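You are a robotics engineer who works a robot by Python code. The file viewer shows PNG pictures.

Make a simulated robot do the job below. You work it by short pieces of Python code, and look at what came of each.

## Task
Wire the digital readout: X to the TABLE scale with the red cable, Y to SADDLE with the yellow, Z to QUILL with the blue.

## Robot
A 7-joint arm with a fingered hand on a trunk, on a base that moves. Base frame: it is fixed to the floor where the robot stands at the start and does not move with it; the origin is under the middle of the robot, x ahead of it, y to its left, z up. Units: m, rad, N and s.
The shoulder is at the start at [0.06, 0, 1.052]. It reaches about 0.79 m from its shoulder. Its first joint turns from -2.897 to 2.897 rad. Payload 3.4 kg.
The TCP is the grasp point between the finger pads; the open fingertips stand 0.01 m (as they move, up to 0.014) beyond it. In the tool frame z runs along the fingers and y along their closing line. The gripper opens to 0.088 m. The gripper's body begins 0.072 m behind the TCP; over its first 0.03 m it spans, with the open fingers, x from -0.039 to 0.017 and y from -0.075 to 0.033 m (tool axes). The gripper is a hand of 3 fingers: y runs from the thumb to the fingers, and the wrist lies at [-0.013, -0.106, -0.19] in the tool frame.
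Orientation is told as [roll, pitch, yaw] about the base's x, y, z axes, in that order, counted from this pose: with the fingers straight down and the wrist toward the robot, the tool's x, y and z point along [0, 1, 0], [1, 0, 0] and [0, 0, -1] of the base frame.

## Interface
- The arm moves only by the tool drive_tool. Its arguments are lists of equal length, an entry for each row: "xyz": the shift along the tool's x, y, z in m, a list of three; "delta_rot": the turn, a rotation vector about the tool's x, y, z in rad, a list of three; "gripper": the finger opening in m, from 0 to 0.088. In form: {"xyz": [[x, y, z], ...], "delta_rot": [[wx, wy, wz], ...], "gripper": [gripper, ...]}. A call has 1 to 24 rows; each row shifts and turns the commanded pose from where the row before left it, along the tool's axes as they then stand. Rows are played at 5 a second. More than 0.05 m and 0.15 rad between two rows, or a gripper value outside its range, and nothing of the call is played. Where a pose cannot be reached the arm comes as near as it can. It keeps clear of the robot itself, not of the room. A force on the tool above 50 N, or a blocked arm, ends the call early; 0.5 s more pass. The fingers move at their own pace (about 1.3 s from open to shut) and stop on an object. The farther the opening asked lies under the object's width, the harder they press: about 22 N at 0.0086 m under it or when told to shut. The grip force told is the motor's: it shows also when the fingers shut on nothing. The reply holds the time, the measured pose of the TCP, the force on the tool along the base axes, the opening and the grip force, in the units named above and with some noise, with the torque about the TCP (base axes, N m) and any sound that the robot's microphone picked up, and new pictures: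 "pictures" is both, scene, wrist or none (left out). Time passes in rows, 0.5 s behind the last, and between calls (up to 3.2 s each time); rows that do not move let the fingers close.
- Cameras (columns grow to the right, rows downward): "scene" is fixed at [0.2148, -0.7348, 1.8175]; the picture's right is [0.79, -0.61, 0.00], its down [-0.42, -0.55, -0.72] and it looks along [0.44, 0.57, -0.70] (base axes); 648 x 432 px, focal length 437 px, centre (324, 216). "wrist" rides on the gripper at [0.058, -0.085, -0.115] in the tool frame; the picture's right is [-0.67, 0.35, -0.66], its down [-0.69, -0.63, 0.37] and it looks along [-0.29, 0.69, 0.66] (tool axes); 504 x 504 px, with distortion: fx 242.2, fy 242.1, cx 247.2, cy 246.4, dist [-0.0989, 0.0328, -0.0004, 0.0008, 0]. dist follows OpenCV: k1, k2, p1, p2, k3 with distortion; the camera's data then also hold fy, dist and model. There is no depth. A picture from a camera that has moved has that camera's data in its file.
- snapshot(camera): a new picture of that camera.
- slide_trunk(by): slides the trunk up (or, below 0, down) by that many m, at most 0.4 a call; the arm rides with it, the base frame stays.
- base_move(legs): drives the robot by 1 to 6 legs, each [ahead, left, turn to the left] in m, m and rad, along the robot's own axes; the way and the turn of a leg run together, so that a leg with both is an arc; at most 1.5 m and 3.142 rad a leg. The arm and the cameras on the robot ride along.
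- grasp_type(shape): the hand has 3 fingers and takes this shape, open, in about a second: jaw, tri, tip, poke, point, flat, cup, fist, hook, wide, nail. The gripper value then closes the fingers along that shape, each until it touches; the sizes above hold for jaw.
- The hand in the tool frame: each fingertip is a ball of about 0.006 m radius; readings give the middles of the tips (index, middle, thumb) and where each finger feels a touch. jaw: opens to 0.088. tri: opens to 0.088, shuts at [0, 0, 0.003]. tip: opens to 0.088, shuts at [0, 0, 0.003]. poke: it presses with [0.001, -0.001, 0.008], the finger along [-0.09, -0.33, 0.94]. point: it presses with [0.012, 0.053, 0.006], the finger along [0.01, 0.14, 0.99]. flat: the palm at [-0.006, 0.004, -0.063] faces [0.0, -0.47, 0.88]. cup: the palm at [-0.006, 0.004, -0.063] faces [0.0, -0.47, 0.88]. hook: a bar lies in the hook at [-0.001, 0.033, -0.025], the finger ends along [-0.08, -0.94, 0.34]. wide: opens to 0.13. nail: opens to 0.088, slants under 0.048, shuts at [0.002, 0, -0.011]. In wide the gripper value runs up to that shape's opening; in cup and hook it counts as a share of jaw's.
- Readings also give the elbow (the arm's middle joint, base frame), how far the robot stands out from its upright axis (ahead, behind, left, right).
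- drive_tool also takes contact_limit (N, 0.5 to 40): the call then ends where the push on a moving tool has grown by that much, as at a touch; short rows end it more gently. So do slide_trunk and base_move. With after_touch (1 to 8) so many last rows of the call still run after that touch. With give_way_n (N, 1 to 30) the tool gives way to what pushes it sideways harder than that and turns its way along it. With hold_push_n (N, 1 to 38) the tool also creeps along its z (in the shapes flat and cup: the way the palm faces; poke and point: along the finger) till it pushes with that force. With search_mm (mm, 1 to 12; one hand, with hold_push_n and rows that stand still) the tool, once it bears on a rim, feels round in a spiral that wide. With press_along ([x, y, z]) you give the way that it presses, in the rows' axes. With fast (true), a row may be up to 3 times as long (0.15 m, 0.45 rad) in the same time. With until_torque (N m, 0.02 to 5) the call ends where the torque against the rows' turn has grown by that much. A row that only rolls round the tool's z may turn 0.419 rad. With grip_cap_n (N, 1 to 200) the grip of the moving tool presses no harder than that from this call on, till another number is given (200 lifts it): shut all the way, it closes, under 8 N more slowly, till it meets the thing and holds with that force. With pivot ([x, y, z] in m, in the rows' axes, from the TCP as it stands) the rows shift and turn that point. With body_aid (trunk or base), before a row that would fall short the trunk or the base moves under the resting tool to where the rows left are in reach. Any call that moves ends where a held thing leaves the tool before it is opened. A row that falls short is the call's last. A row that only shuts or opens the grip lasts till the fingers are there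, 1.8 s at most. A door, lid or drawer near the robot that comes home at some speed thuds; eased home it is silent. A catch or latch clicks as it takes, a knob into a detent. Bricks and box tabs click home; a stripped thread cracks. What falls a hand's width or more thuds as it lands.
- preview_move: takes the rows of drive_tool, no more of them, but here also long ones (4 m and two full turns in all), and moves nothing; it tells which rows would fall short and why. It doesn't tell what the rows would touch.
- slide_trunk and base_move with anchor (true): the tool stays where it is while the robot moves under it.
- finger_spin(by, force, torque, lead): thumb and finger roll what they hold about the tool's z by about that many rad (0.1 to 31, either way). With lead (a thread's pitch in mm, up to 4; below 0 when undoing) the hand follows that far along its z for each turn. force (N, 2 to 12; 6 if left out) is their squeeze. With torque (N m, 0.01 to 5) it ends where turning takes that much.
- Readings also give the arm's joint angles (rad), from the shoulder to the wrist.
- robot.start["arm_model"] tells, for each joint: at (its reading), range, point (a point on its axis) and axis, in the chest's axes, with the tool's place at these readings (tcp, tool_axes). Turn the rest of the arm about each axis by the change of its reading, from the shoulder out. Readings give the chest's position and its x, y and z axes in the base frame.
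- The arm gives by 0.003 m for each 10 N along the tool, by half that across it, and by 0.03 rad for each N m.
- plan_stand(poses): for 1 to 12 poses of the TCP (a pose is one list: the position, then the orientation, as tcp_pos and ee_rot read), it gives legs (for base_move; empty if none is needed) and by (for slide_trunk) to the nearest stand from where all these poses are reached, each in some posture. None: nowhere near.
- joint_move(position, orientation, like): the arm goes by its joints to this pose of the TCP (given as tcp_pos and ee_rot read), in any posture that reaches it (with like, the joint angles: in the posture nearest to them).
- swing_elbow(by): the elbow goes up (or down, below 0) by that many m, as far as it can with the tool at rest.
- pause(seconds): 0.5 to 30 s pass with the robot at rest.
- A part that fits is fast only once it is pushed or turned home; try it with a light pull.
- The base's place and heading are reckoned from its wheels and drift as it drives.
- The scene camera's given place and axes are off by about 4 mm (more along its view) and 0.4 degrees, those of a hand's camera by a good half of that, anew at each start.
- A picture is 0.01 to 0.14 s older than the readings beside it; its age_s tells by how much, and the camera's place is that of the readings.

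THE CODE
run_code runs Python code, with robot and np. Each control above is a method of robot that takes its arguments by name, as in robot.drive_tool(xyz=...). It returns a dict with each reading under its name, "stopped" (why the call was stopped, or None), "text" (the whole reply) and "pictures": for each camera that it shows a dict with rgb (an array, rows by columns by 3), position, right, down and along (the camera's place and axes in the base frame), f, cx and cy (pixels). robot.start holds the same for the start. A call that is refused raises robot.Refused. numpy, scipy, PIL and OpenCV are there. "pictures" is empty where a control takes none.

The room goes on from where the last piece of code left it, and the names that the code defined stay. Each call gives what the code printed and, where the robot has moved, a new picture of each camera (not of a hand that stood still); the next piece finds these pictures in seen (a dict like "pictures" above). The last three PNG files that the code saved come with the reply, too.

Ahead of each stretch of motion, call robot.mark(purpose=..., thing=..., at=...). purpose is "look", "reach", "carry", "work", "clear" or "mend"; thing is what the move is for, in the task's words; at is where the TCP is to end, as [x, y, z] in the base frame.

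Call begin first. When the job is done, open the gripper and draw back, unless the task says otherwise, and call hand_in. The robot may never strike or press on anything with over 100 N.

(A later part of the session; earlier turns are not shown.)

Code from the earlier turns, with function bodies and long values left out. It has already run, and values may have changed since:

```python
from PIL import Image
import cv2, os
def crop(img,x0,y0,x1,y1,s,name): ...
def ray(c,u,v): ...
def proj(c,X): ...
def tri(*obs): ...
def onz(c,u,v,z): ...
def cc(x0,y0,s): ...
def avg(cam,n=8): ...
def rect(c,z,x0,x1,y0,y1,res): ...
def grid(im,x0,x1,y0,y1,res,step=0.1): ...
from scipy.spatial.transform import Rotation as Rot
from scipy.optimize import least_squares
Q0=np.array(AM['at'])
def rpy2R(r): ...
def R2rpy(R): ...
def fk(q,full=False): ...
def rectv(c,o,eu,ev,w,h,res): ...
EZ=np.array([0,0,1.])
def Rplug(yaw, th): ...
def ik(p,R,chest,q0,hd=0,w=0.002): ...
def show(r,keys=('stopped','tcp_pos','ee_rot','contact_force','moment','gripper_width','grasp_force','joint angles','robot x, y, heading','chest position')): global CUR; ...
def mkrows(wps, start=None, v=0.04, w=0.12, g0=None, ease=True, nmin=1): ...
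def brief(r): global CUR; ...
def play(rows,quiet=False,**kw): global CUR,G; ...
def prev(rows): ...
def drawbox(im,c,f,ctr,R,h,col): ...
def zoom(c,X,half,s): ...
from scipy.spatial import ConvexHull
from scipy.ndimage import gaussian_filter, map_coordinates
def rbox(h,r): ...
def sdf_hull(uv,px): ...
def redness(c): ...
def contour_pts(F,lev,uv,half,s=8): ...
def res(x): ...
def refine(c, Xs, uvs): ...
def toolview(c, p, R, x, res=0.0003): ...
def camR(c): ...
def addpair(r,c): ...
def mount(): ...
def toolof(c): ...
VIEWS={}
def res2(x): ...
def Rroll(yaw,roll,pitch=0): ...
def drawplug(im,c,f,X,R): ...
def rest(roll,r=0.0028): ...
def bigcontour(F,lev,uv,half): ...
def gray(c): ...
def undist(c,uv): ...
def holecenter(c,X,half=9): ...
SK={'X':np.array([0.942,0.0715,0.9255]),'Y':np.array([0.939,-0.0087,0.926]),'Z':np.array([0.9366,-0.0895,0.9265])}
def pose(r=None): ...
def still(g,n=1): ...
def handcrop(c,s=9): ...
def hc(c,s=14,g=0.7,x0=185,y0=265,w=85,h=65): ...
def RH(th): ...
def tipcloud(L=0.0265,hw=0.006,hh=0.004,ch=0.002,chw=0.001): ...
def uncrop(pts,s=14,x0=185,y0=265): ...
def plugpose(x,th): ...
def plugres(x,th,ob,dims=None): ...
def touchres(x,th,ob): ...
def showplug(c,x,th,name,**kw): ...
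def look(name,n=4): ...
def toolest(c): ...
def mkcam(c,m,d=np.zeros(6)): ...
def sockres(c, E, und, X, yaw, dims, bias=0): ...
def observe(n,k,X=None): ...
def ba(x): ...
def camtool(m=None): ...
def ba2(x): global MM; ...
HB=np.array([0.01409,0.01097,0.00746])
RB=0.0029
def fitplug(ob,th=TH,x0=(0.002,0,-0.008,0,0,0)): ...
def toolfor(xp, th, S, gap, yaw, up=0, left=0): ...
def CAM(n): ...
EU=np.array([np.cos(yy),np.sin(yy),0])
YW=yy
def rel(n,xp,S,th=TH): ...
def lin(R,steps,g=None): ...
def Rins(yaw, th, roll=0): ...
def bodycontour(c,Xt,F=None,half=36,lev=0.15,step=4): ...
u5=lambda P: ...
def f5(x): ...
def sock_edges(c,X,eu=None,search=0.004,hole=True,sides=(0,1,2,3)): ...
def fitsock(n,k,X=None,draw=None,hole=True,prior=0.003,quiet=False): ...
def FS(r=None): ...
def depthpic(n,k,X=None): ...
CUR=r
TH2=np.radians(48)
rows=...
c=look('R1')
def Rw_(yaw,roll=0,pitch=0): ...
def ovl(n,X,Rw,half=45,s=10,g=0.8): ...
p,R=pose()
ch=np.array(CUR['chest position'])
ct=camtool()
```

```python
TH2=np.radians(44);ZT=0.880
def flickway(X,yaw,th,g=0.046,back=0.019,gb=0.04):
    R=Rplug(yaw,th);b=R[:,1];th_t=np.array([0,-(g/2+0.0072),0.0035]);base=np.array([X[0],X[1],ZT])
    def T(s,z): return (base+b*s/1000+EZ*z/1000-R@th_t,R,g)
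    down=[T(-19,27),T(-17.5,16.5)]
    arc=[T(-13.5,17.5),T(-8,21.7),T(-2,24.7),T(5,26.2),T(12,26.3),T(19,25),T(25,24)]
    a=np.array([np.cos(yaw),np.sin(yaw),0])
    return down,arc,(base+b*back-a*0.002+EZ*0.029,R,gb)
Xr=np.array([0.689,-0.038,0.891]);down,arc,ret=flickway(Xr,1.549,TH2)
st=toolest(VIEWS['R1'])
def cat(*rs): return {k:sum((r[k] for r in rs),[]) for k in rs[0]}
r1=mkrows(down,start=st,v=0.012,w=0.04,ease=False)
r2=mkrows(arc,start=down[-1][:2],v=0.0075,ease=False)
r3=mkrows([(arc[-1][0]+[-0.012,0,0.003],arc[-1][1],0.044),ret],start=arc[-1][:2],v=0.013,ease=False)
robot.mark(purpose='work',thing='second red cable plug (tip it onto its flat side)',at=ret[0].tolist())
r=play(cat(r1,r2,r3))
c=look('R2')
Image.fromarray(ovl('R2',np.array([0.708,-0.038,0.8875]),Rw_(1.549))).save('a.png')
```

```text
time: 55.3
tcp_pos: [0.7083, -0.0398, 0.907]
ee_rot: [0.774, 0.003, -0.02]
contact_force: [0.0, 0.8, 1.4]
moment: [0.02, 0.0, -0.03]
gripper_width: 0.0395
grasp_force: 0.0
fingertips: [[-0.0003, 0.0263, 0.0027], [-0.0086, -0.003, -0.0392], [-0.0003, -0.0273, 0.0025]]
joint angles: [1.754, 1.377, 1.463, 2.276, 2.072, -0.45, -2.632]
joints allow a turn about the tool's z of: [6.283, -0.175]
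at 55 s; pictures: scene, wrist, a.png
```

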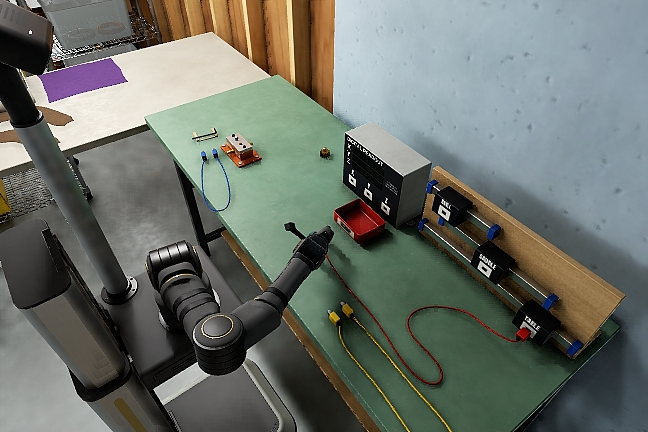

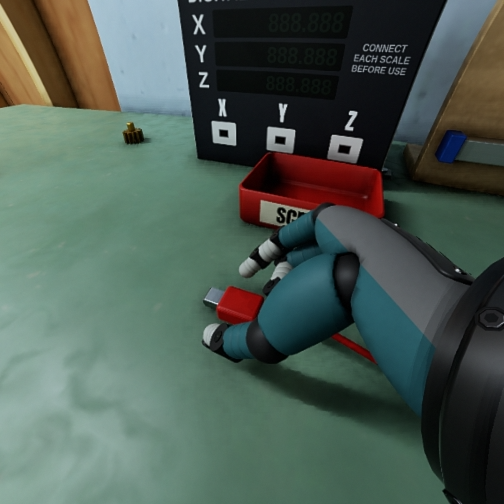

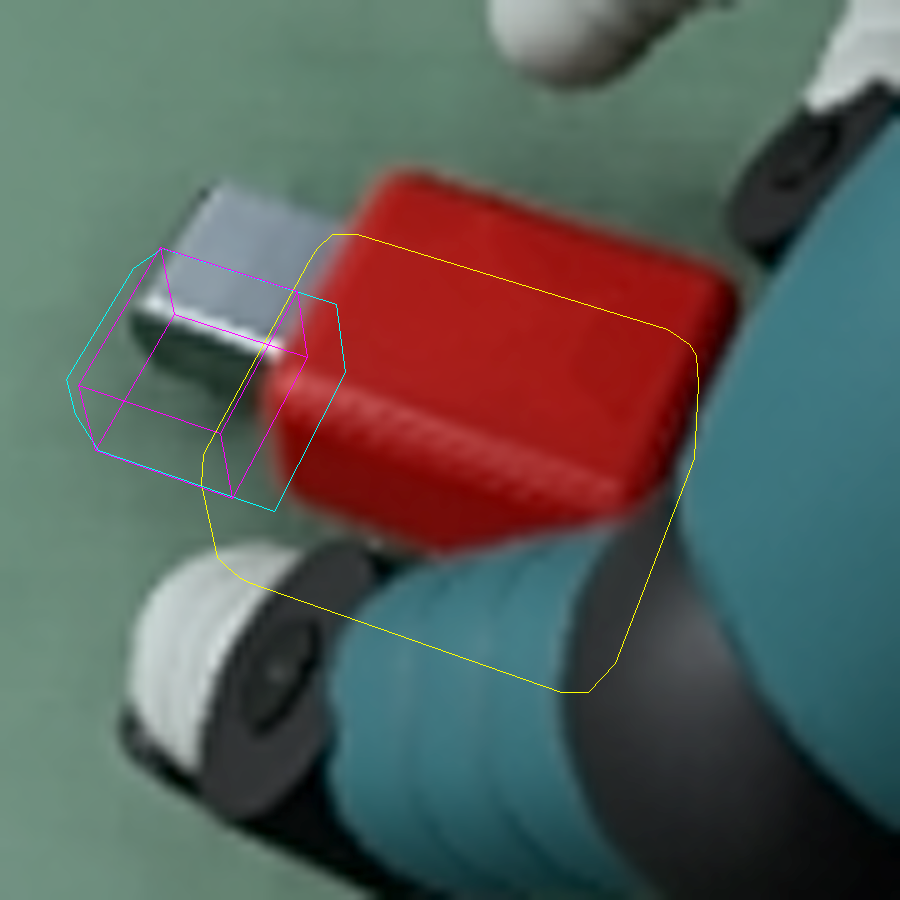

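```python
def fitflat(n,X0,yaw0,F=None,lev=0.15,half=36,stand=False,bias=0.25):
    c=CAM(n);F=redness(c) if F is None else F
    k=bigcontour(F,lev,proj(c,X0)[0],half);z=ZT+(HB[1] if stand else HB[2]);ro=np.pi/2 if stand else 0
    def rs(x):
        d=sdf_hull(proj(c,rbox(HB,RB)@Rw_(x[2],ro).T+[x[0],x[1],z]),k)-bias;return d
    s=least_squares(rs,[X0[0],X0[1],yaw0],loss='cauchy',f_scale=1.5,x_scale=[.001,.001,.05])
    s=least_squares(rs,s.x,loss='cauchy',f_scale=0.25,x_scale=[.001,.001,.05])
    print('plug',s.x[:2],np.degrees(s.x[2]).round(1),'inliers',(abs(s.fun)<0.5).mean().round(2));return np.array([s.x[0],s.x[1],z]),s.x[2]
Xr,yr=fitflat('R2',np.array([0.7155,-0.039,0.8875]),1.55)
Image.fromarray(ovl('R2',Xr,Rw_(yr))).save('a.png')
def grip(n,X,yaw,th=None,g=0.038,zt=0.0105,back=0.002,thing='plug'):
    th=TH2 if th is None else th
    R=Rplug(yaw,th);a=np.array([np.cos(yaw),np.sin(yaw),0]);base=np.array([X[0],X[1],ZT])-a*back
    robot.mark(purpose='reach',thing=thing,at=(base+zt*EZ).tolist())
    st=toolest(VIEWS[n])
    play(mkrows([(base+0.019*EZ,R,g),(base+zt*EZ,R,g)],start=st,v=0.005,w=0.06,ease=False),contact_limit=2.0)
    return play(still(0.004,2))
r=grip('R2',Xr,yr,thing='second red cable plug')
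c=look('R3');Image.fromarray(hc(c)[0]).save('b.png')
```

```text
plug [ 0.71427 -0.03938] 87.7 inliers 0.64
time: 57.4
tcp_pos: [0.7135, -0.0408, 0.8904]
ee_rot: [0.763, 0.001, -0.038]
contact_force: [-0.1, 0.2, 1.3]
moment: [-0.01, 0.0, 0.0]
gripper_width: 0.0382
grasp_force: 0.1
fingertips: [[0.0003, 0.025, 0.0024], [-0.0086, -0.003, -0.0392], [-0.0001, -0.0261, 0.0039]]
joint angles: [1.724, 1.361, 1.403, 2.267, 2.021, -0.389, -2.602]
joints allow a turn about the tool's z of: [6.283, -0.175]
time: 59.1
tcp_pos: [0.7135, -0.0407, 0.8904]
ee_rot: [0.763, 0.001, -0.038]
contact_force: [0.4, -0.4, -1.1]
mean force: [0.06, -0.24, 0.05]
moment: [-0.01, 0.02, 0.0]
gripper_width: 0.0161
grasp_force: 21.8
fingertips: [[0.0005, 0.0131, 0.0026], [-0.0064, -0.003, -0.0439], [-0.0008, -0.0152, 0.0018]]
touch: [[0.0009, 0.0111, 0.0022], -, [-0.0011, -0.0106, 0.0025]]
joint angles: [1.723, 1.361, 1.403, 2.267, 2.021, -0.389, -2.602]
joints allow a turn about the tool's z of: [6.283, -0.175]
at 59 s; pictures: scene, wrist, a.png, b.png
```

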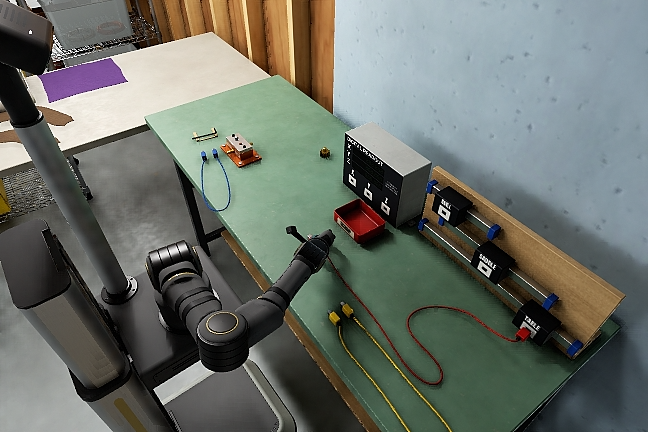

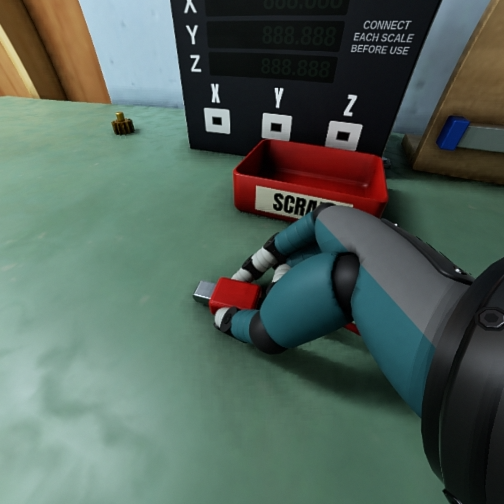

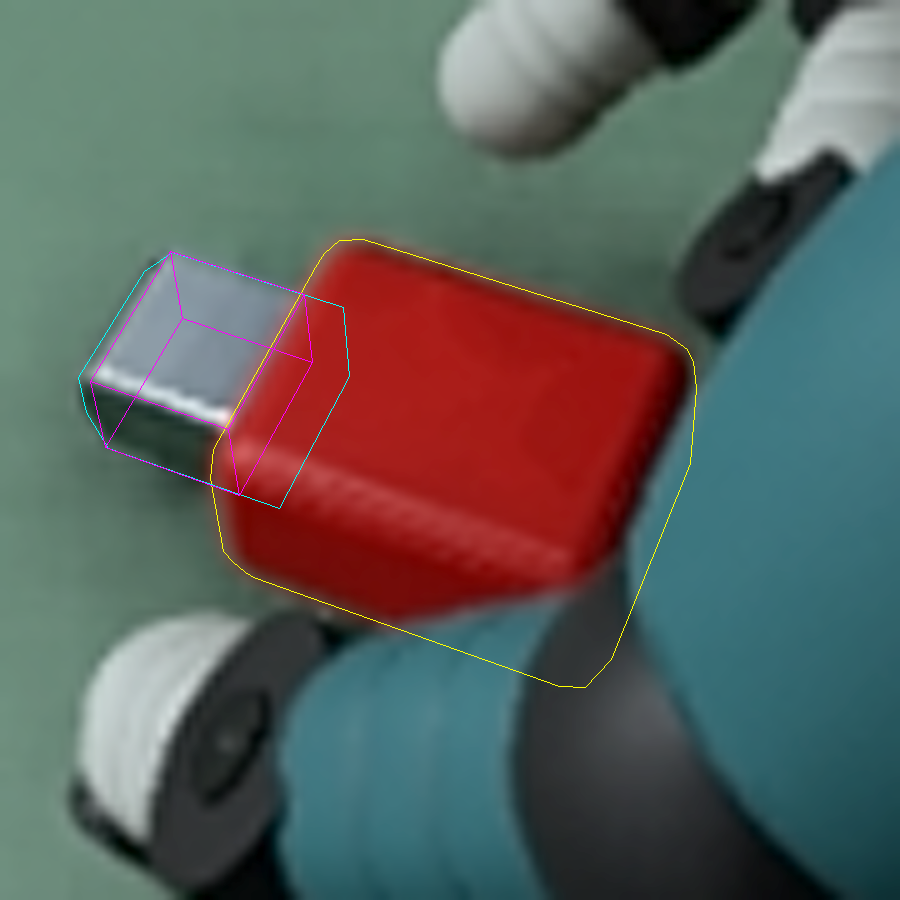

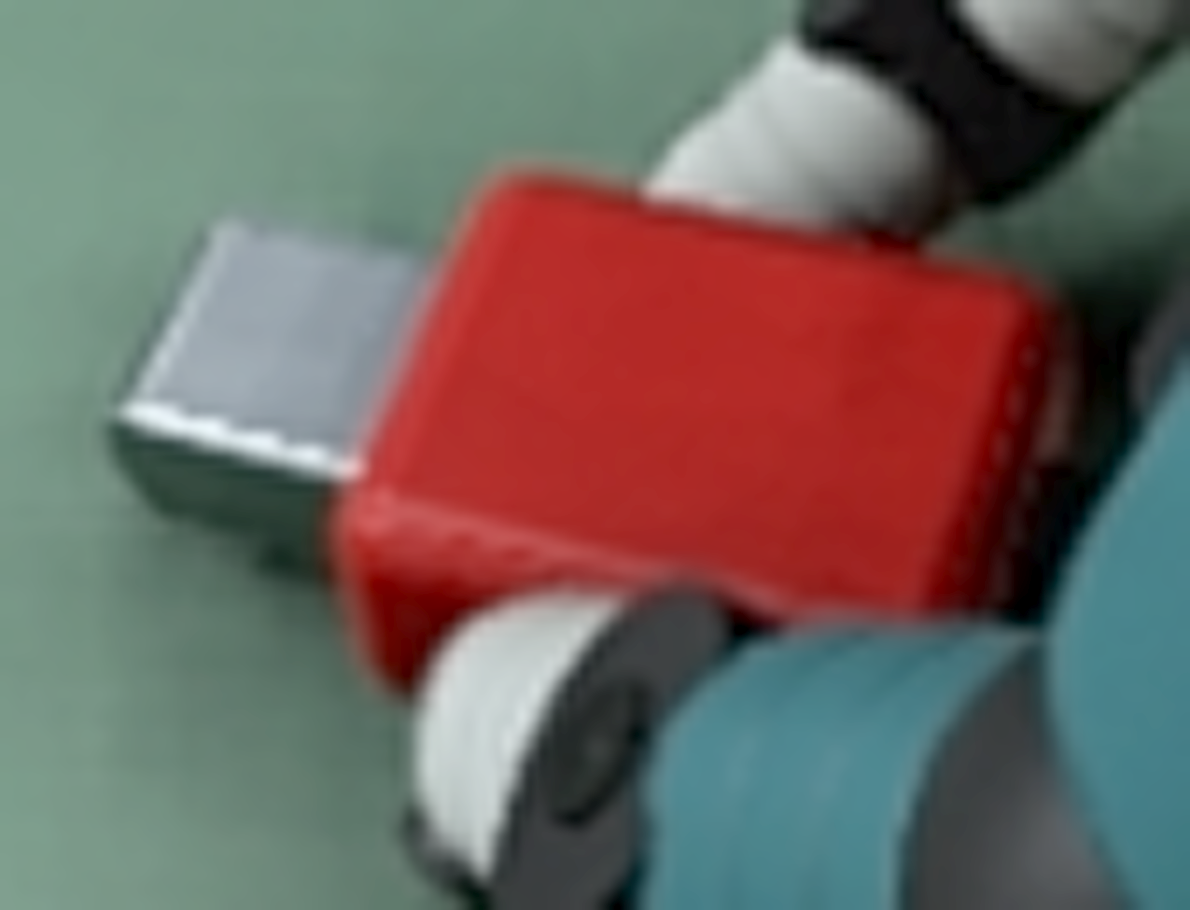

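```python
robot.mark(purpose='carry',thing='red cable plug to socket X',at=[0.924,0.069,0.926])
xn=np.array([0.002,0,-0.003,0,0,0.])
pT,RT=toolfor(xn,TH2,SK['X'],0.025,YW,up=0.001)
p,R=pose()
way=[(p+[0,0.004,0.015],R),([0.722,0.02,0.925],Rplug(np.radians(78),TH2)),([0.765,0.095,0.935],Rplug(np.radians(48),TH2)),([0.835,0.095,0.932],Rplug(np.radians(10),TH2)),(pT,RT)]
rows=mkrows(way,v=0.03,w=0.11)
r=play(rows)
c=look('X1');XX=fitsock('X1','X',draw='b.png');Image.fromarray(hc(c)[0]).save('a.png')
```

```text
time: 63.9
tcp_pos: [0.8919, 0.0705, 0.9284]
ee_rot: [0.765, 0.002, -1.605]
contact_force: [0.2, -0.1, -0.8]
moment: [0.0, 0.02, 0.05]
gripper_width: 0.0153
grasp_force: 21.9
fingertips: [[-0.0007, 0.0128, 0.0025], [-0.0072, -0.0017, -0.0493], [-0.0022, -0.0154, 0.002]]
touch: [[-0.0005, 0.0098, 0.0035], -, [-0.002, -0.0118, 0.0019]]
joint angles: [0.288, 1.316, 1.337, 1.429, 0.979, -1.761, -0.18]
joints allow a turn about the tool's z of: [3.665, -5.76]
X 80 [15 15 15 15  5  5  5  5] [0.94541 0.07089 0.92414] sd [0.0002 0.0002 0.0003] med 0.42
at 64 s; pictures: scene, wrist, b.png, a.png
```

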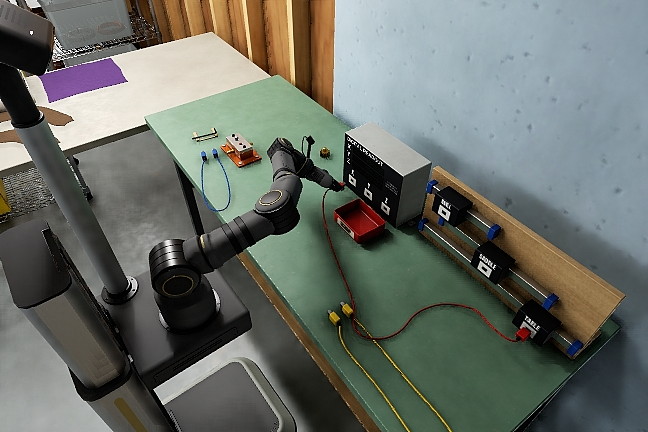

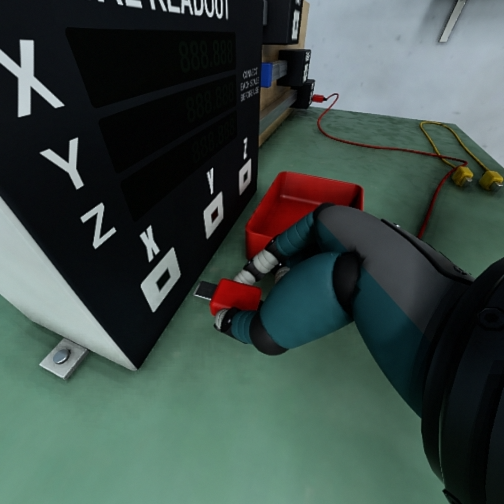

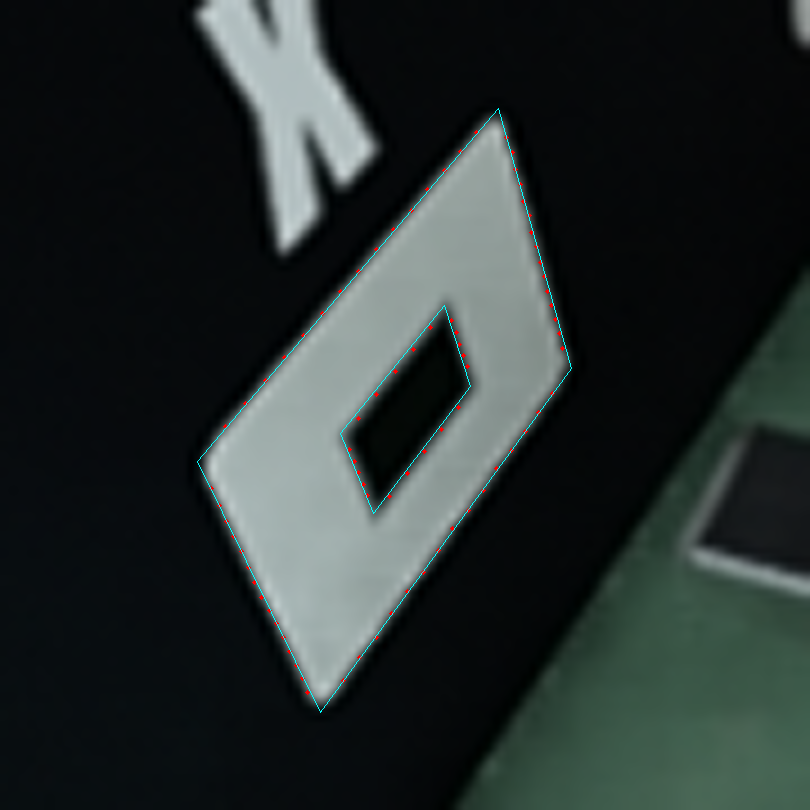

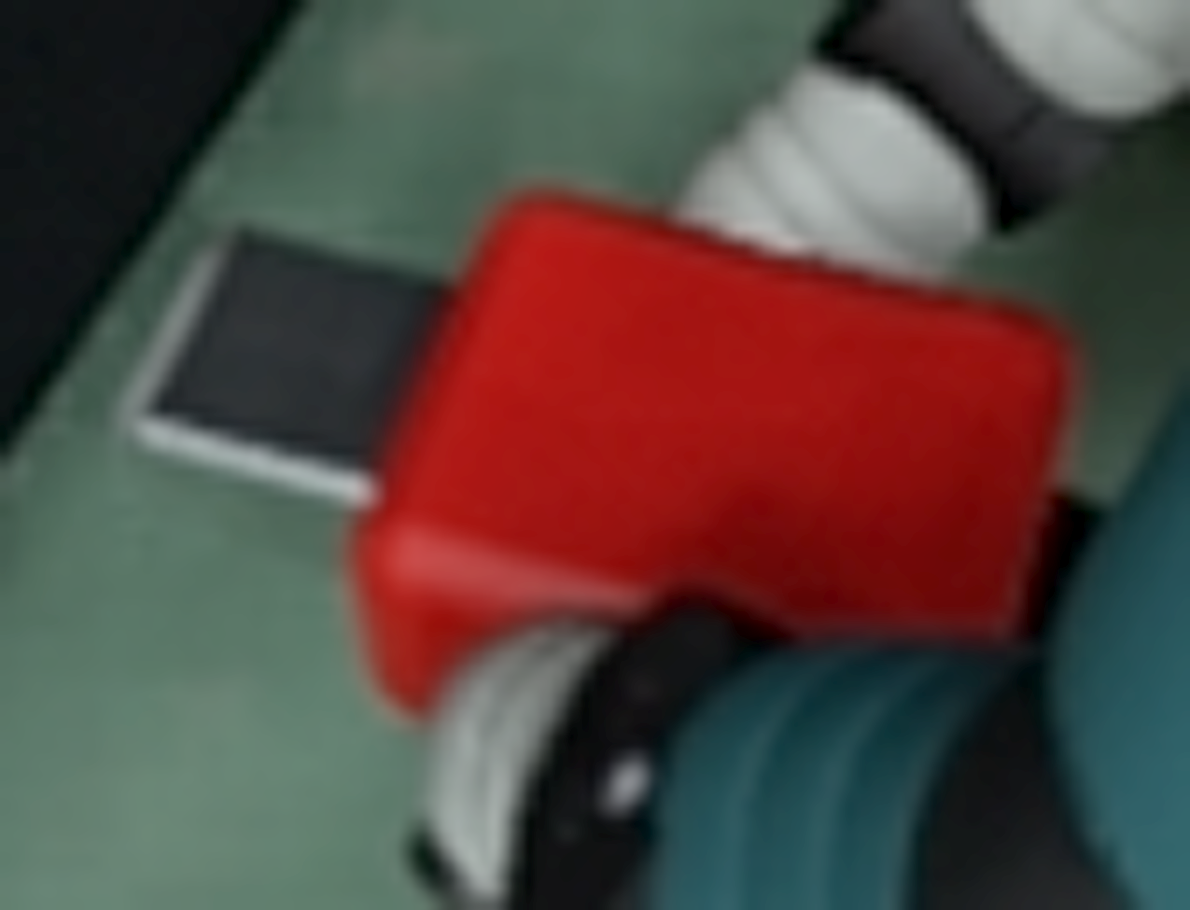

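```python
def touches(r):
    import re
    l=[x for x in r['text'].split('\n') if x.startswith('touch')]
    return [eval(m) for m in re.findall(r'\[[-0-9., ]+\d\]',l[0])] if l else []
obR=dict(body=uncrop([(490,190),(530,167),(580,172),(640,190),(930,255),(1020,282),(1060,320),(330,525),(345,600),(370,675),(400,700),(435,265),(400,360),(360,460)]),
 tip=uncrop([(222,218),(320,238),(420,262),(190,255),(150,340),(108,420),(125,475),(160,515),(230,537)]),line=uncrop([(125,412),(355,468)]),touch=touches(VIEWS['R3']['r']))
xR=fitplug(obR,TH2,xn)
obX=dict(body=uncrop([(505,207),(545,187),(600,196),(665,213),(960,287),(1040,312),(1075,350),(1070,420),(348,545),(360,620),(382,695),(415,720),(455,285),(420,375),(378,480)]),
 tip=uncrop([(240,230),(340,257),(440,285),(212,250),(165,340),(125,420)]),line=uncrop([(140,428),(370,492)]),touch=touches(CUR))
xX=fitplug(obX,TH2,xn);showplug(VIEWS['X1'],xX,TH2,'a.png');rel('X1',xX,XX,TH2)
```

```text
pos mm [ 1.4  0.  -3.8] yaw pitch roll [ 5.4 -0.9 -1.2] sd [0.3 0.4 0.6 0.6 0.9 0.9] [-1.7  0.5  1.5  0.4  0.2 -0.8  0.4  1.2 -0.  -0.3  0.8  1.3 -0.2 -1.1  1.1 -1.7 -1.9 -0.1 -0.7  0.5  0.5 -0.7 -0.4 -0.  -0.4  0.2 -0.4]
pos mm [ 0.6  0.5 -4.7] yaw pitch roll [ 5.8 -3.6 -2.3] sd [0.2 0.3 0.5 0.8 0.9 1.1] [-1.1  0.4  0.9  0.7  0.3 -0.2  0.2 -1.2  1.2 -0.1 -0.5  0.4  0.2 -0.4 -0.9  0.2 -2.3 -2.9  0.2 -0.2  0.1 -0.8  0.3 -0.5  0.3]
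nose rel socket (fwd,left,up) mm [-27.1   1.5   1.6] yaw pitch roll [ 5.7 -3.4 -2.1]
at 64 s; pictures: a.png
```

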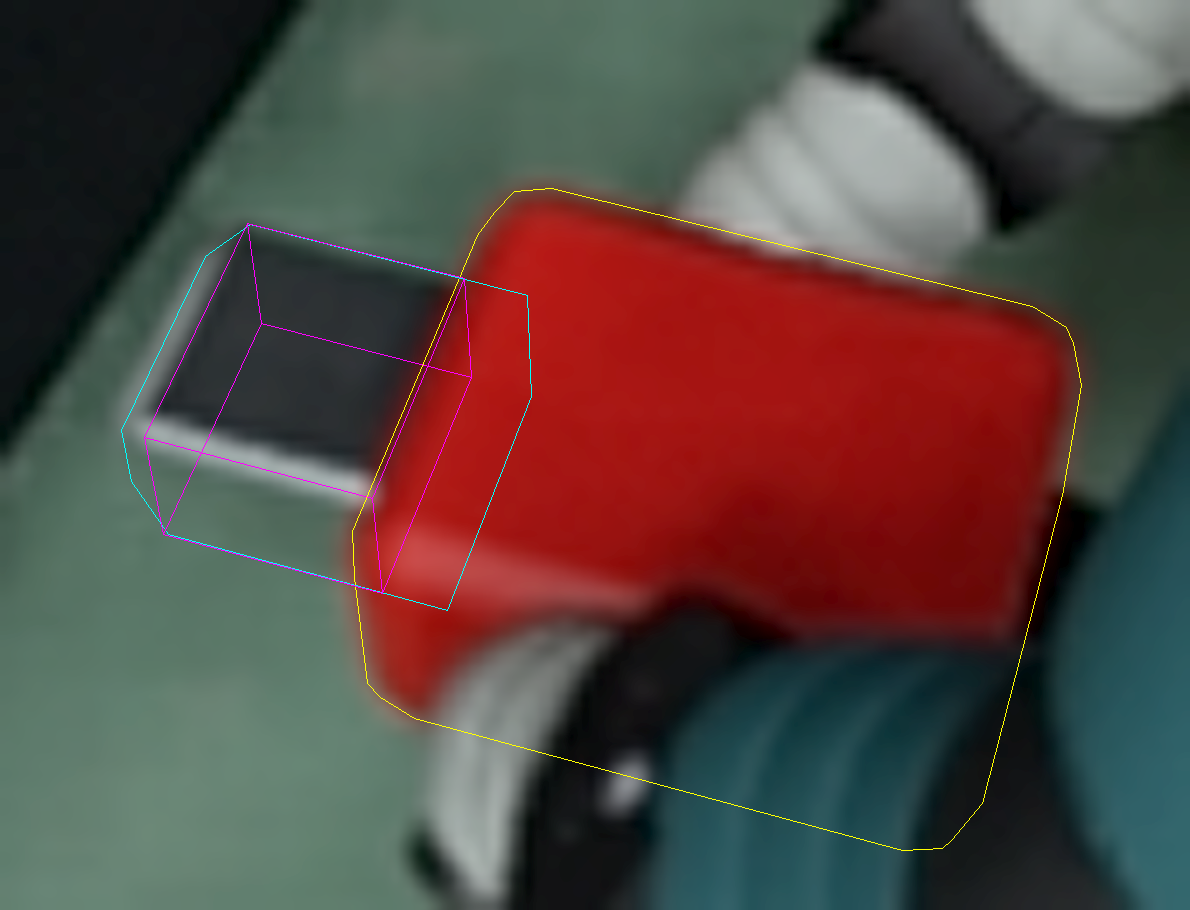

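```python
def refit(ob,x,th,fix):
    # refit place with angles held near given values
    s=least_squares(lambda y:np.r_[plugres(y,th,ob),touchres(y,th,ob),(y[3:]-fix)/0.008],x,x_scale=[.001]*3+[.05]*3,loss='soft_l1');print((s.x[:3]*1000).round(1),np.degrees(s.x[3:]).round(1));return s.x
xX=refit(obX,xX,TH2,np.radians([5.5,-1,-1]))
pT,RT=toolfor(xX,TH2,XX,0.003,YW)
r=play(mkrows([(pT,RT)],start=toolest(VIEWS['X1']),v=0.008,w=0.04))
c=look('X2');XX=fitsock('X2','X',X=XX,hole=False,prior=0.001);showplug(c,xX,TH2,'a.png',g=0.6);rel('X2',xX,XX,TH2)
```

```text
[ 0.6  0.6 -4.5] [ 5.3 -2.1 -1.1]
time: 65.4
tcp_pos: [0.9133, 0.0688, 0.9285]
ee_rot: [0.732, 0.02, -1.695]
contact_force: [0.4, 0.0, 0.3]
moment: [-0.01, 0.04, 0.02]
gripper_width: 0.0153
grasp_force: 22.1
fingertips: [[-0.0007, 0.0128, 0.0025], [-0.0077, -0.0024, -0.05], [-0.0002, -0.0154, 0.0021]]
touch: [[-0.0004, 0.0098, 0.0028], -, [-0.0001, -0.0127, 0.0025]]
joint angles: [0.164, 1.353, 1.319, 1.168, 1.005, -1.758, -0.246]
joints allow a turn about the tool's z of: [3.665, -5.411]
X 51 [12 15 15  9] [0.94409 0.07023 0.92385] sd [0.0002 0.0002 0.0004] med 0.3
nose rel socket (fwd,left,up) mm [-3.5 -0.8 -0.3] yaw pitch roll [ 0.1 -0.2  0.2]
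at 65 s; pictures: scene, wrist, a.png
```

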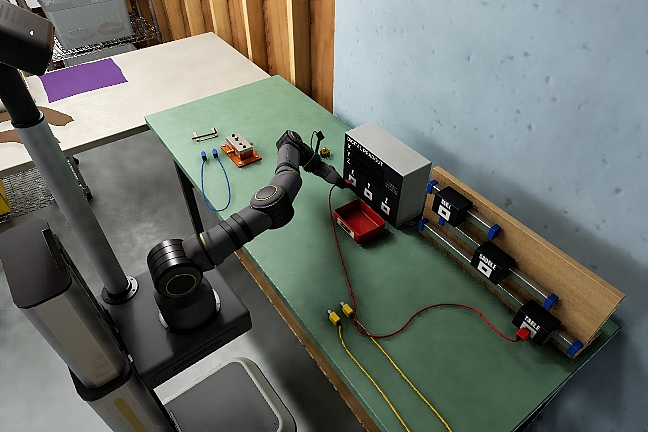

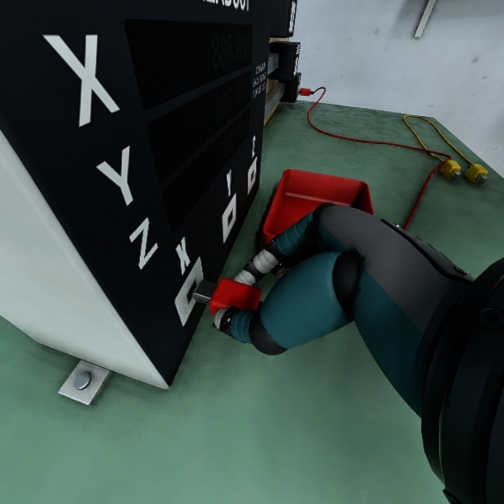

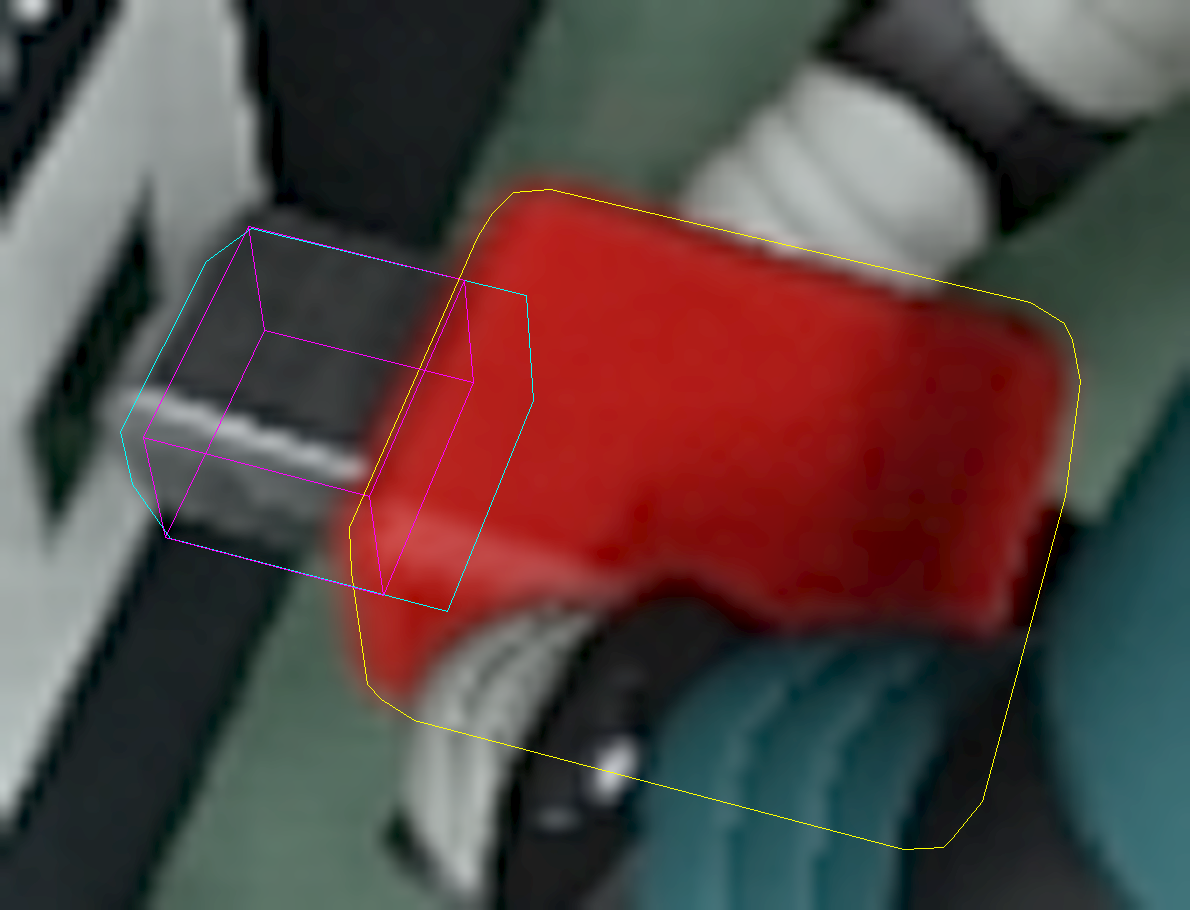

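```python
def chroma(c,col):
    a=c['rgb'].astype(float);R_,G_,B_=a[...,0],a[...,1],a[...,2]
    return {'red':R_-np.maximum(G_,B_),'yellow':np.minimum(R_,G_)-B_,'blue':B_-(R_+G_)/2}[col]
def autoplug(n,x,th,col='red',it=3,show='a.png',tipedges=True,prior=None):
    c=VIEWS[n];ct=camtool();g=gray(c);x=np.array(x,float);rgb=c['rgb'].astype(float)
    tch=touches(c['r'])
    def samp(I,P): return map_coordinates(I,[P[:,1],P[:,0]],order=3,mode='nearest')
    Cn=chroma(c,col)
    for k in range(it):
        X,R=plugpose(x,th);sr=4.0 if k==0 else 2.2;d=np.linspace(-sr,sr,41)
        uv=proj(ct,rbox(HB,RB)@R.T+X);H=uv[ConvexHull(uv).vertices];ctr=H.mean(0);body=[]
        for i in range(len(H)):
            a,b=H[i],H[(i+1)%len(H)];L=np.linalg.norm(b-a);t=(b-a)/L;nn=np.array([t[1],-t[0]]);nn*=np.sign(nn@(a-ctr))
            for s_ in np.arange(min(L/2,1.0),L,2.0):
                q=a+t*s_
                if q[0]>ctr[0]-19 and q[1]>ctr[1]+5: continue      # behind the thumb
                if q[0]>ctr[0]+15 and q[1]>ctr[1]-2: continue      # boot
                P=q+np.outer(d,nn);v=samp(Cn,P);hi,lo=np.median(v[:6]),np.median(v[-6:])
                if hi-lo<15: continue
                cr=np.where((v[:-1]>=(hi+lo)/2)&(v[1:]<(hi+lo)/2))[0]
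                if len(cr)!=1: continue
                j=cr[0];body.append(P[j]+(v[j]-(hi+lo)/2)/(v[j]-v[j+1])*(P[j+1]-P[j]))
        line=[];tip=[]
        for kind,y_,z_ in (('line',0.0056,0.0038),('tip',-0.0059,0.0041),('tip',0.0059,-0.0041)):
            e=proj(ct,np.array([[0.0232,y_,z_],[0.0175,y_,z_]])@R.T+X);t=(e[1]-e[0])/np.linalg.norm(e[1]-e[0]);nn=np.array([-t[1],t[0]])
            for s_ in (0.15,0.85):
                q=e[0]+s_*(e[1]-e[0]);P=q+np.outer(d,nn);v=np.mean([samp(g,P+t*o) for o in(-1.5,-.75,0,.75,1.5)],0)
                if kind=='line':
                    j=v.argmax()
                    if 0<j<40 and v[j]-max(v[0],v[-1])>6: line.append(P[j])
                elif tipedges:
                    gr=np.abs(np.gradient(v,d));j=gr.argmax()
                    if 2<j<38 and gr[j]>7: tip.append(P[j])
        ob=dict(body=np.array(body),tip=np.array(tip).reshape(-1,2),touch=tch)
        if line: ob['line']=np.array(line)
        w=np.r_[np.full(len(body),0.55),np.ones(len(tip)),np.full(len(line),0.7)]
        def f(y):
            rr=plugres(y,th,ob)*w
            return np.r_[rr,touchres(y,th,ob)*1.5,[] if prior is None else (y-prior[0])/prior[1]]
        s=least_squares(f,x,x_scale=[.001]*3+[.05]*3,loss='cauchy');x=s.x
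    J=s.jac;print(n,'pos mm',(x[:3]*1000).round(1),'ypr',np.degrees(x[3:]).round(1),'sd',(np.sqrt(np.diag(np.linalg.inv(J.T@J)))*([1000]*3+[57]*3)).round(1),'n',len(body),len(tip),len(line),'med',np.median(abs(s.fun)).round(2))
    im=showplug(c,x,th,None,g=0.6);f_=hc(c)[1]
    for P,cl in ((ob['body'],(255,255,255)),(ob['tip'],(0,255,0)),(ob.get('line',[]),(0,0,255))):
        for q in P: cv2.circle(im,tuple(np.round(f_(q)).astype(int)),3,cl,-1)
    if show: Image.fromarray(im).save(show)
    return x
autoplug('R3',xR,TH2,show=None);autoplug('X1',xX,TH2,show=None)
xX2=autoplug('X2',xX+[0.001,0,0,-0.04,0,0],TH2);rel('X2',xX2,XX,TH2)
```

```text
R3 pos mm [ 3.3 -2.9 -8.3] ypr [ 5.4  0.1 -0.2] sd [0.3 0.5 0.6 1.1 1.6 1.7] n 45 3 2 med 0.3
X1 pos mm [ 1.3 -0.6 -7. ] ypr [ 5.2 -4.  -2.8] sd [0.2 0.4 0.6 0.8 1.3 1.4] n 49 2 2 med 0.14
X2 pos mm [ 1.3  0.2 -6. ] ypr [ 2.9 -5.1 -0.8] sd [0.3 0.5 0.6 0.8 1.4 1.2] n 46 3 2 med 0.14
nose rel socket (fwd,left,up) mm [-2.9 -2.5 -0.5] yaw pitch roll [-2.4 -3.1  0.4]
at 65 s; pictures: a.png
```

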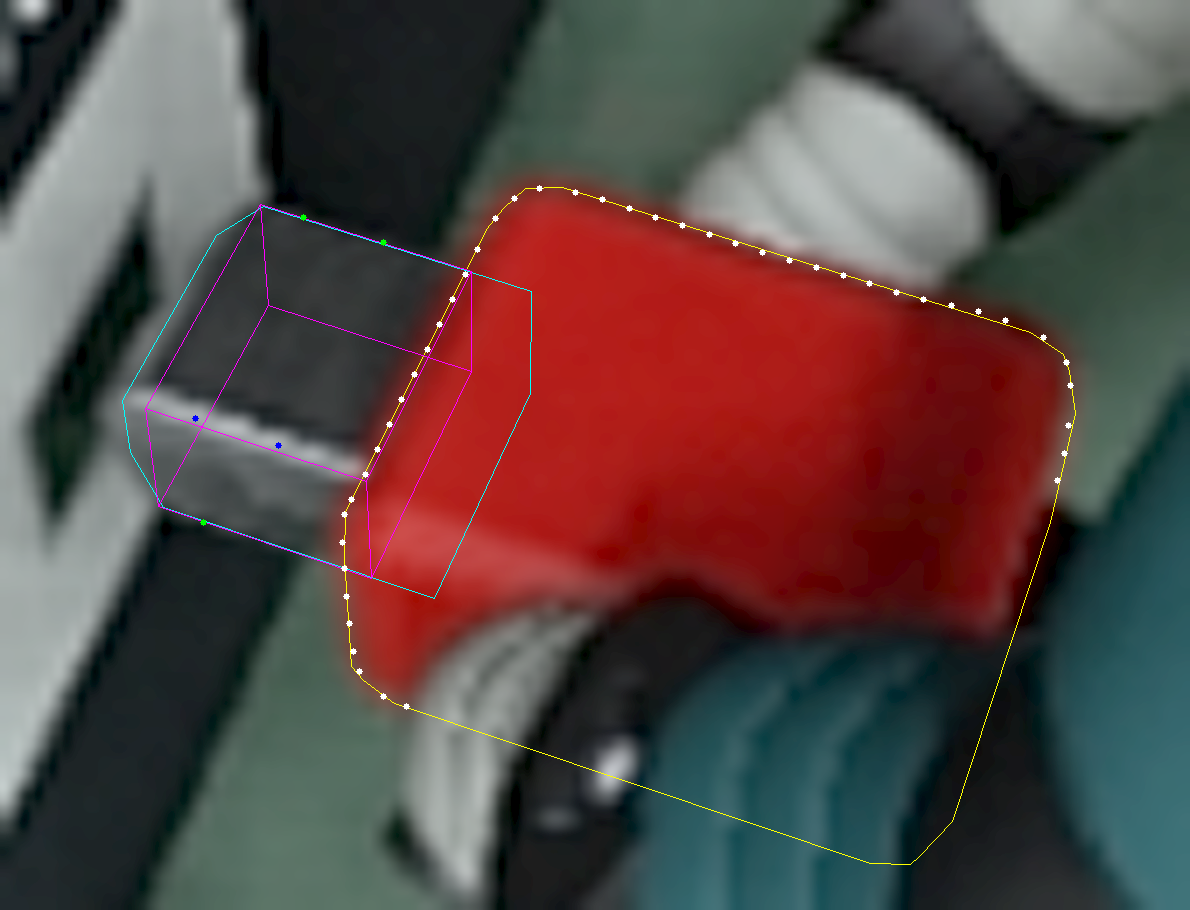

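```python
import inspect
_ap=autoplug
def solveplug(ob,x,th,zc=0.001,prior=None):
    nb,nt=len(ob['body']),len(ob['tip']);nl=len(ob.get('line',[]));w=np.r_[np.full(nb,0.55),np.ones(nt),np.full(nl,0.7)]
    def f(y):
        rr=plugres(y[:6],th,ob);rr[:nb]+=y[6]/0.3;X,R=plugpose(y[:6],th);o=[]
        if len(ob['touch'])>=2:
            m=R.T@(np.mean(ob['touch'],0)-X);o=[m[1]/0.0006,(m[2]-zc)/0.0006]
        return np.r_[rr*w,o,(y[6]-0.35)/0.15,[] if prior is None else (y[:6]-prior[0])/prior[1]]
    s=least_squares(f,np.r_[x,0.35],x_scale=[.001]*3+[.05]*3+[.3],loss='soft_l1');return s
def plugedges(n,x,th,col,sr,tipedges=True):
    c=VIEWS[n];ct=camtool();g=gray(c);Cn=chroma(c,col)
    def samp(I,P): return map_coordinates(I,[P[:,1],P[:,0]],order=1,mode='nearest')
    X,R=plugpose(x,th);d=np.linspace(-sr,sr,41)
    uv=proj(ct,rbox(HB,RB)@R.T+X);H=uv[ConvexHull(uv).vertices];ctr=H.mean(0);body=[]
    for i in range(len(H)):
        a,b=H[i],H[(i+1)%len(H)];L=np.linalg.norm(b-a);t=(b-a)/L;nn=np.array([t[1],-t[0]]);nn*=np.sign(nn@(a-ctr))
        for s_ in np.arange(min(L/2,1.0),L,2.0):
            q=a+t*s_
            if q[0]>ctr[0]-19 and q[1]>ctr[1]+5: continue
            if q[0]>ctr[0]+15 and q[1]>ctr[1]-2: continue
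            P=q+np.outer(d,nn);v=samp(Cn,P);hi,lo=np.median(v[:6]),np.median(v[-6:])
            if hi-lo<15: continue
            cr=np.where((v[:-1]>=(hi+lo)/2)&(v[1:]<(hi+lo)/2))[0]
            if len(cr)!=1: continue
            j=cr[0];body.append(P[j]+(v[j]-(hi+lo)/2)/(v[j]-v[j+1])*(P[j+1]-P[j]))
    line=[];tip=[]
    for kind,y_,z_ in (('line',0.0056,0.0038),('tip',-0.0059,0.0041),('tip',0.0059,-0.0041)):
        e=proj(ct,np.array([[0.0232,y_,z_],[0.0175,y_,z_]])@R.T+X);t=(e[1]-e[0])/np.linalg.norm(e[1]-e[0]);nn=np.array([-t[1],t[0]])
        for s_ in (0.15,0.85):
            q=e[0]+s_*(e[1]-e[0]);P=q+np.outer(d,nn);v=gaussian_filter(np.mean([samp(g,P+t*o) for o in(-1.5,-.75,0,.75,1.5)],0),2)
            if kind=='line':
                j=v.argmax()
                if 0<j<40 and v[j]-max(v[0],v[-1])>6: line.append(P[j])
            elif tipedges:
                gr=np.abs(np.gradient(v,d));j=gr.argmax()
                if 2<j<38 and gr[j]>7: tip.append(P[j])
    ob=dict(body=np.array(body),tip=np.array(tip).reshape(-1,2),touch=touches(c['r']))
    if line: ob['line']=np.array(line)
    return ob
def autoplug(n,x,th,col='red',show='a.png',tipedges=True,prior=None,zc=0.001):
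    x=np.array(x,float);c=VIEWS[n]
    for sr in (5,3,2.2):
        ob=plugedges(n,x,th,col,sr,tipedges and sr<4);s=solveplug(ob,x,th,zc,prior);x=s.x[:6]
    J=s.jac;print(n,'pos mm',(x[:3]*1000).round(1),'ypr',np.degrees(x[3:]).round(1),'bias',s.x[6].round(2),'sd',(np.sqrt(np.diag(np.linalg.inv(J.T@J)))[:6]*([1000]*3+[57]*3)).round(1),'n',len(ob['body']),len(ob['tip']),len(ob.get('line',[])),'tail',s.fun[-3:].round(1))
    im=showplug(c,x,th,None,g=0.6);f_=hc(c)[1]
    for P,cl in ((ob['body'],(255,255,255)),(ob['tip'],(0,255,0)),(ob.get('line',[]),(0,0,255))):
        for q in P: cv2.circle(im,tuple(np.round(f_(q)).astype(int)),3,cl,-1)
    if show: Image.fromarray(im).save(show)
    return x
autoplug('R3',xR,TH2,show=None);autoplug('X1',xX,TH2,show=None)
xX2=autoplug('X2',xX2,TH2);rel('X2',xX2,XX,TH2)
```

```text
R3 pos mm [ 1.7  0.  -3.6] ypr [6.2 0.2 2.9] bias 0.38 sd [0.2 0.4 0.6 0.9 1.2 1.5] n 47 4 2 tail [-0.3  1.5  0.2]
X1 pos mm [ 0.4  1.1 -4.1] ypr [ 5.3 -3.1 -1.4] bias 0.37 sd [0.2 0.3 0.5 0.8 1.2 1.3] n 49 2 2 tail [-0.4  0.4  0.1]
X2 pos mm [ 0.7  1.5 -3.5] ypr [ 2.4 -3.9 -0.6] bias 0.39 sd [0.2 0.3 0.5 0.8 1.3 1.1] n 48 4 2 tail [-0.2  0.6  0.2]
nose rel socket (fwd,left,up) mm [-3.3 -1.3  1.4] yaw pitch roll [-2.8 -1.9  0.6]
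at 65 s; pictures: a.png
```

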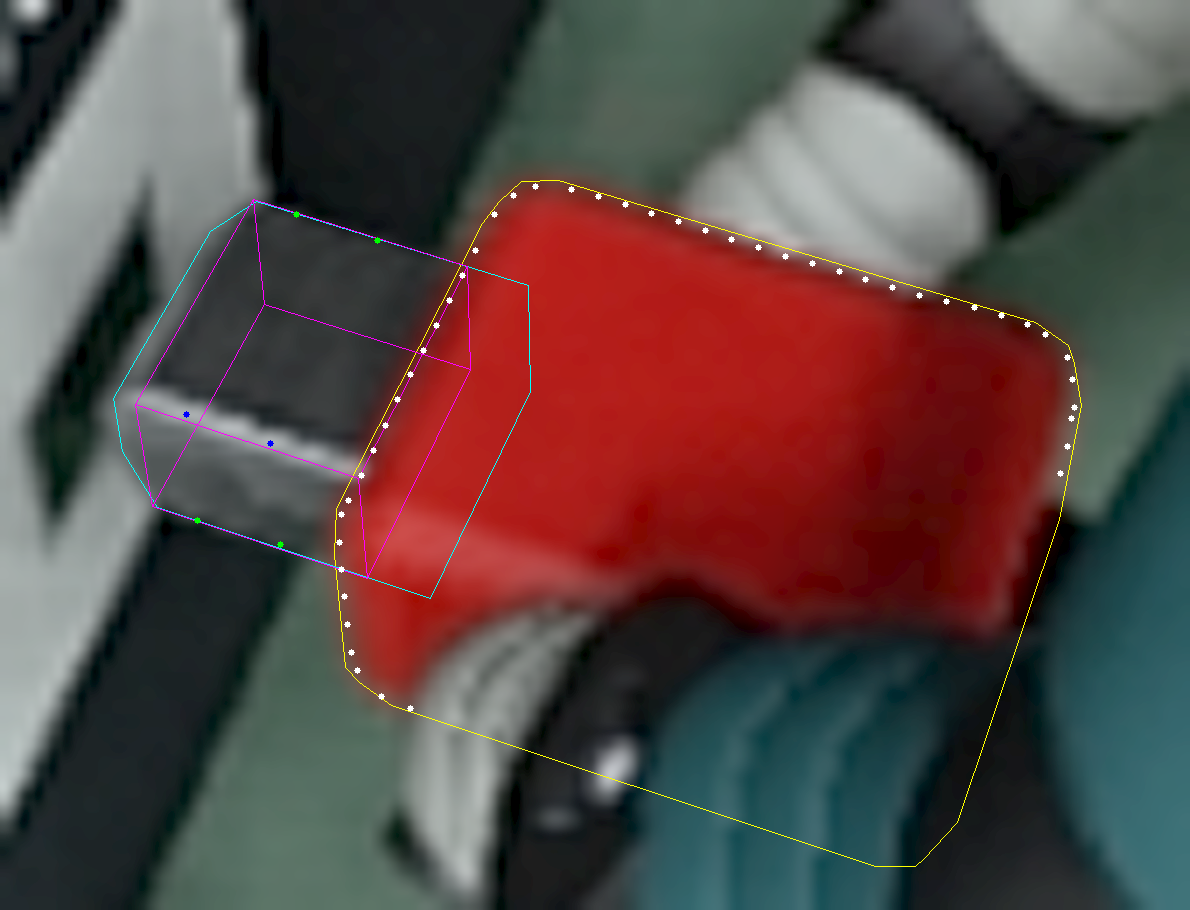

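```python
robot.mark(purpose='work',thing='red cable plug into socket X',at=(SK['X']-0.019*EU).tolist())
pT,RT=toolfor(xX2,TH2,XX,0.002,YW)
r1=mkrows([(pT,RT)],start=toolest(VIEWS['X2']),v=0.004,w=0.04,ease=False)
r=play(cat(r1,lin(RT,[(0.002,0,0)]*8)),contact_limit=8)
c=look('X3');print(FS());a=depthpic('X3','X',XX);Image.fromarray(a).save('a.png');Image.fromarray(hc(c,g=0.6)[0]).save('b.png')
```

```text
STOPPED stopped in row 6: the force on the tool changed by as much as was asked; the commanded pose now lies on the row's line, as far along as the tool got
time: 67.1
tcp_pos: [0.9166, 0.0715, 0.9285]
ee_rot: [0.696, 0.007, -1.648]
contact_force: [-4.3, 0.3, 0.7]
moment: [-0.03, 0.01, -0.03]
gripper_width: 0.0157
grasp_force: 21.7
fingertips: [[-0.0003, 0.0121, 0.0033], [-0.0077, -0.0024, -0.05], [0.0021, -0.0162, 0.0018]]
touch: [[0.0003, 0.0096, 0.0032], -, [0.0011, -0.0125, 0.002]]
joint angles: [0.168, 1.346, 1.319, 1.157, 1.021, -1.733, -0.316]
joints allow a turn about the tool's z of: [3.84, -5.236]
stopped in row 6: the force on the tool changed by as much as was asked; the commanded pose now lies on the row's line, as far along as the tool got
[-4.30758  0.15747  0.7    ]
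X3 tcp rel socket mm [-27.7  -0.4   5.2]
at 67 s; pictures: scene, wrist, a.png, b.png
```

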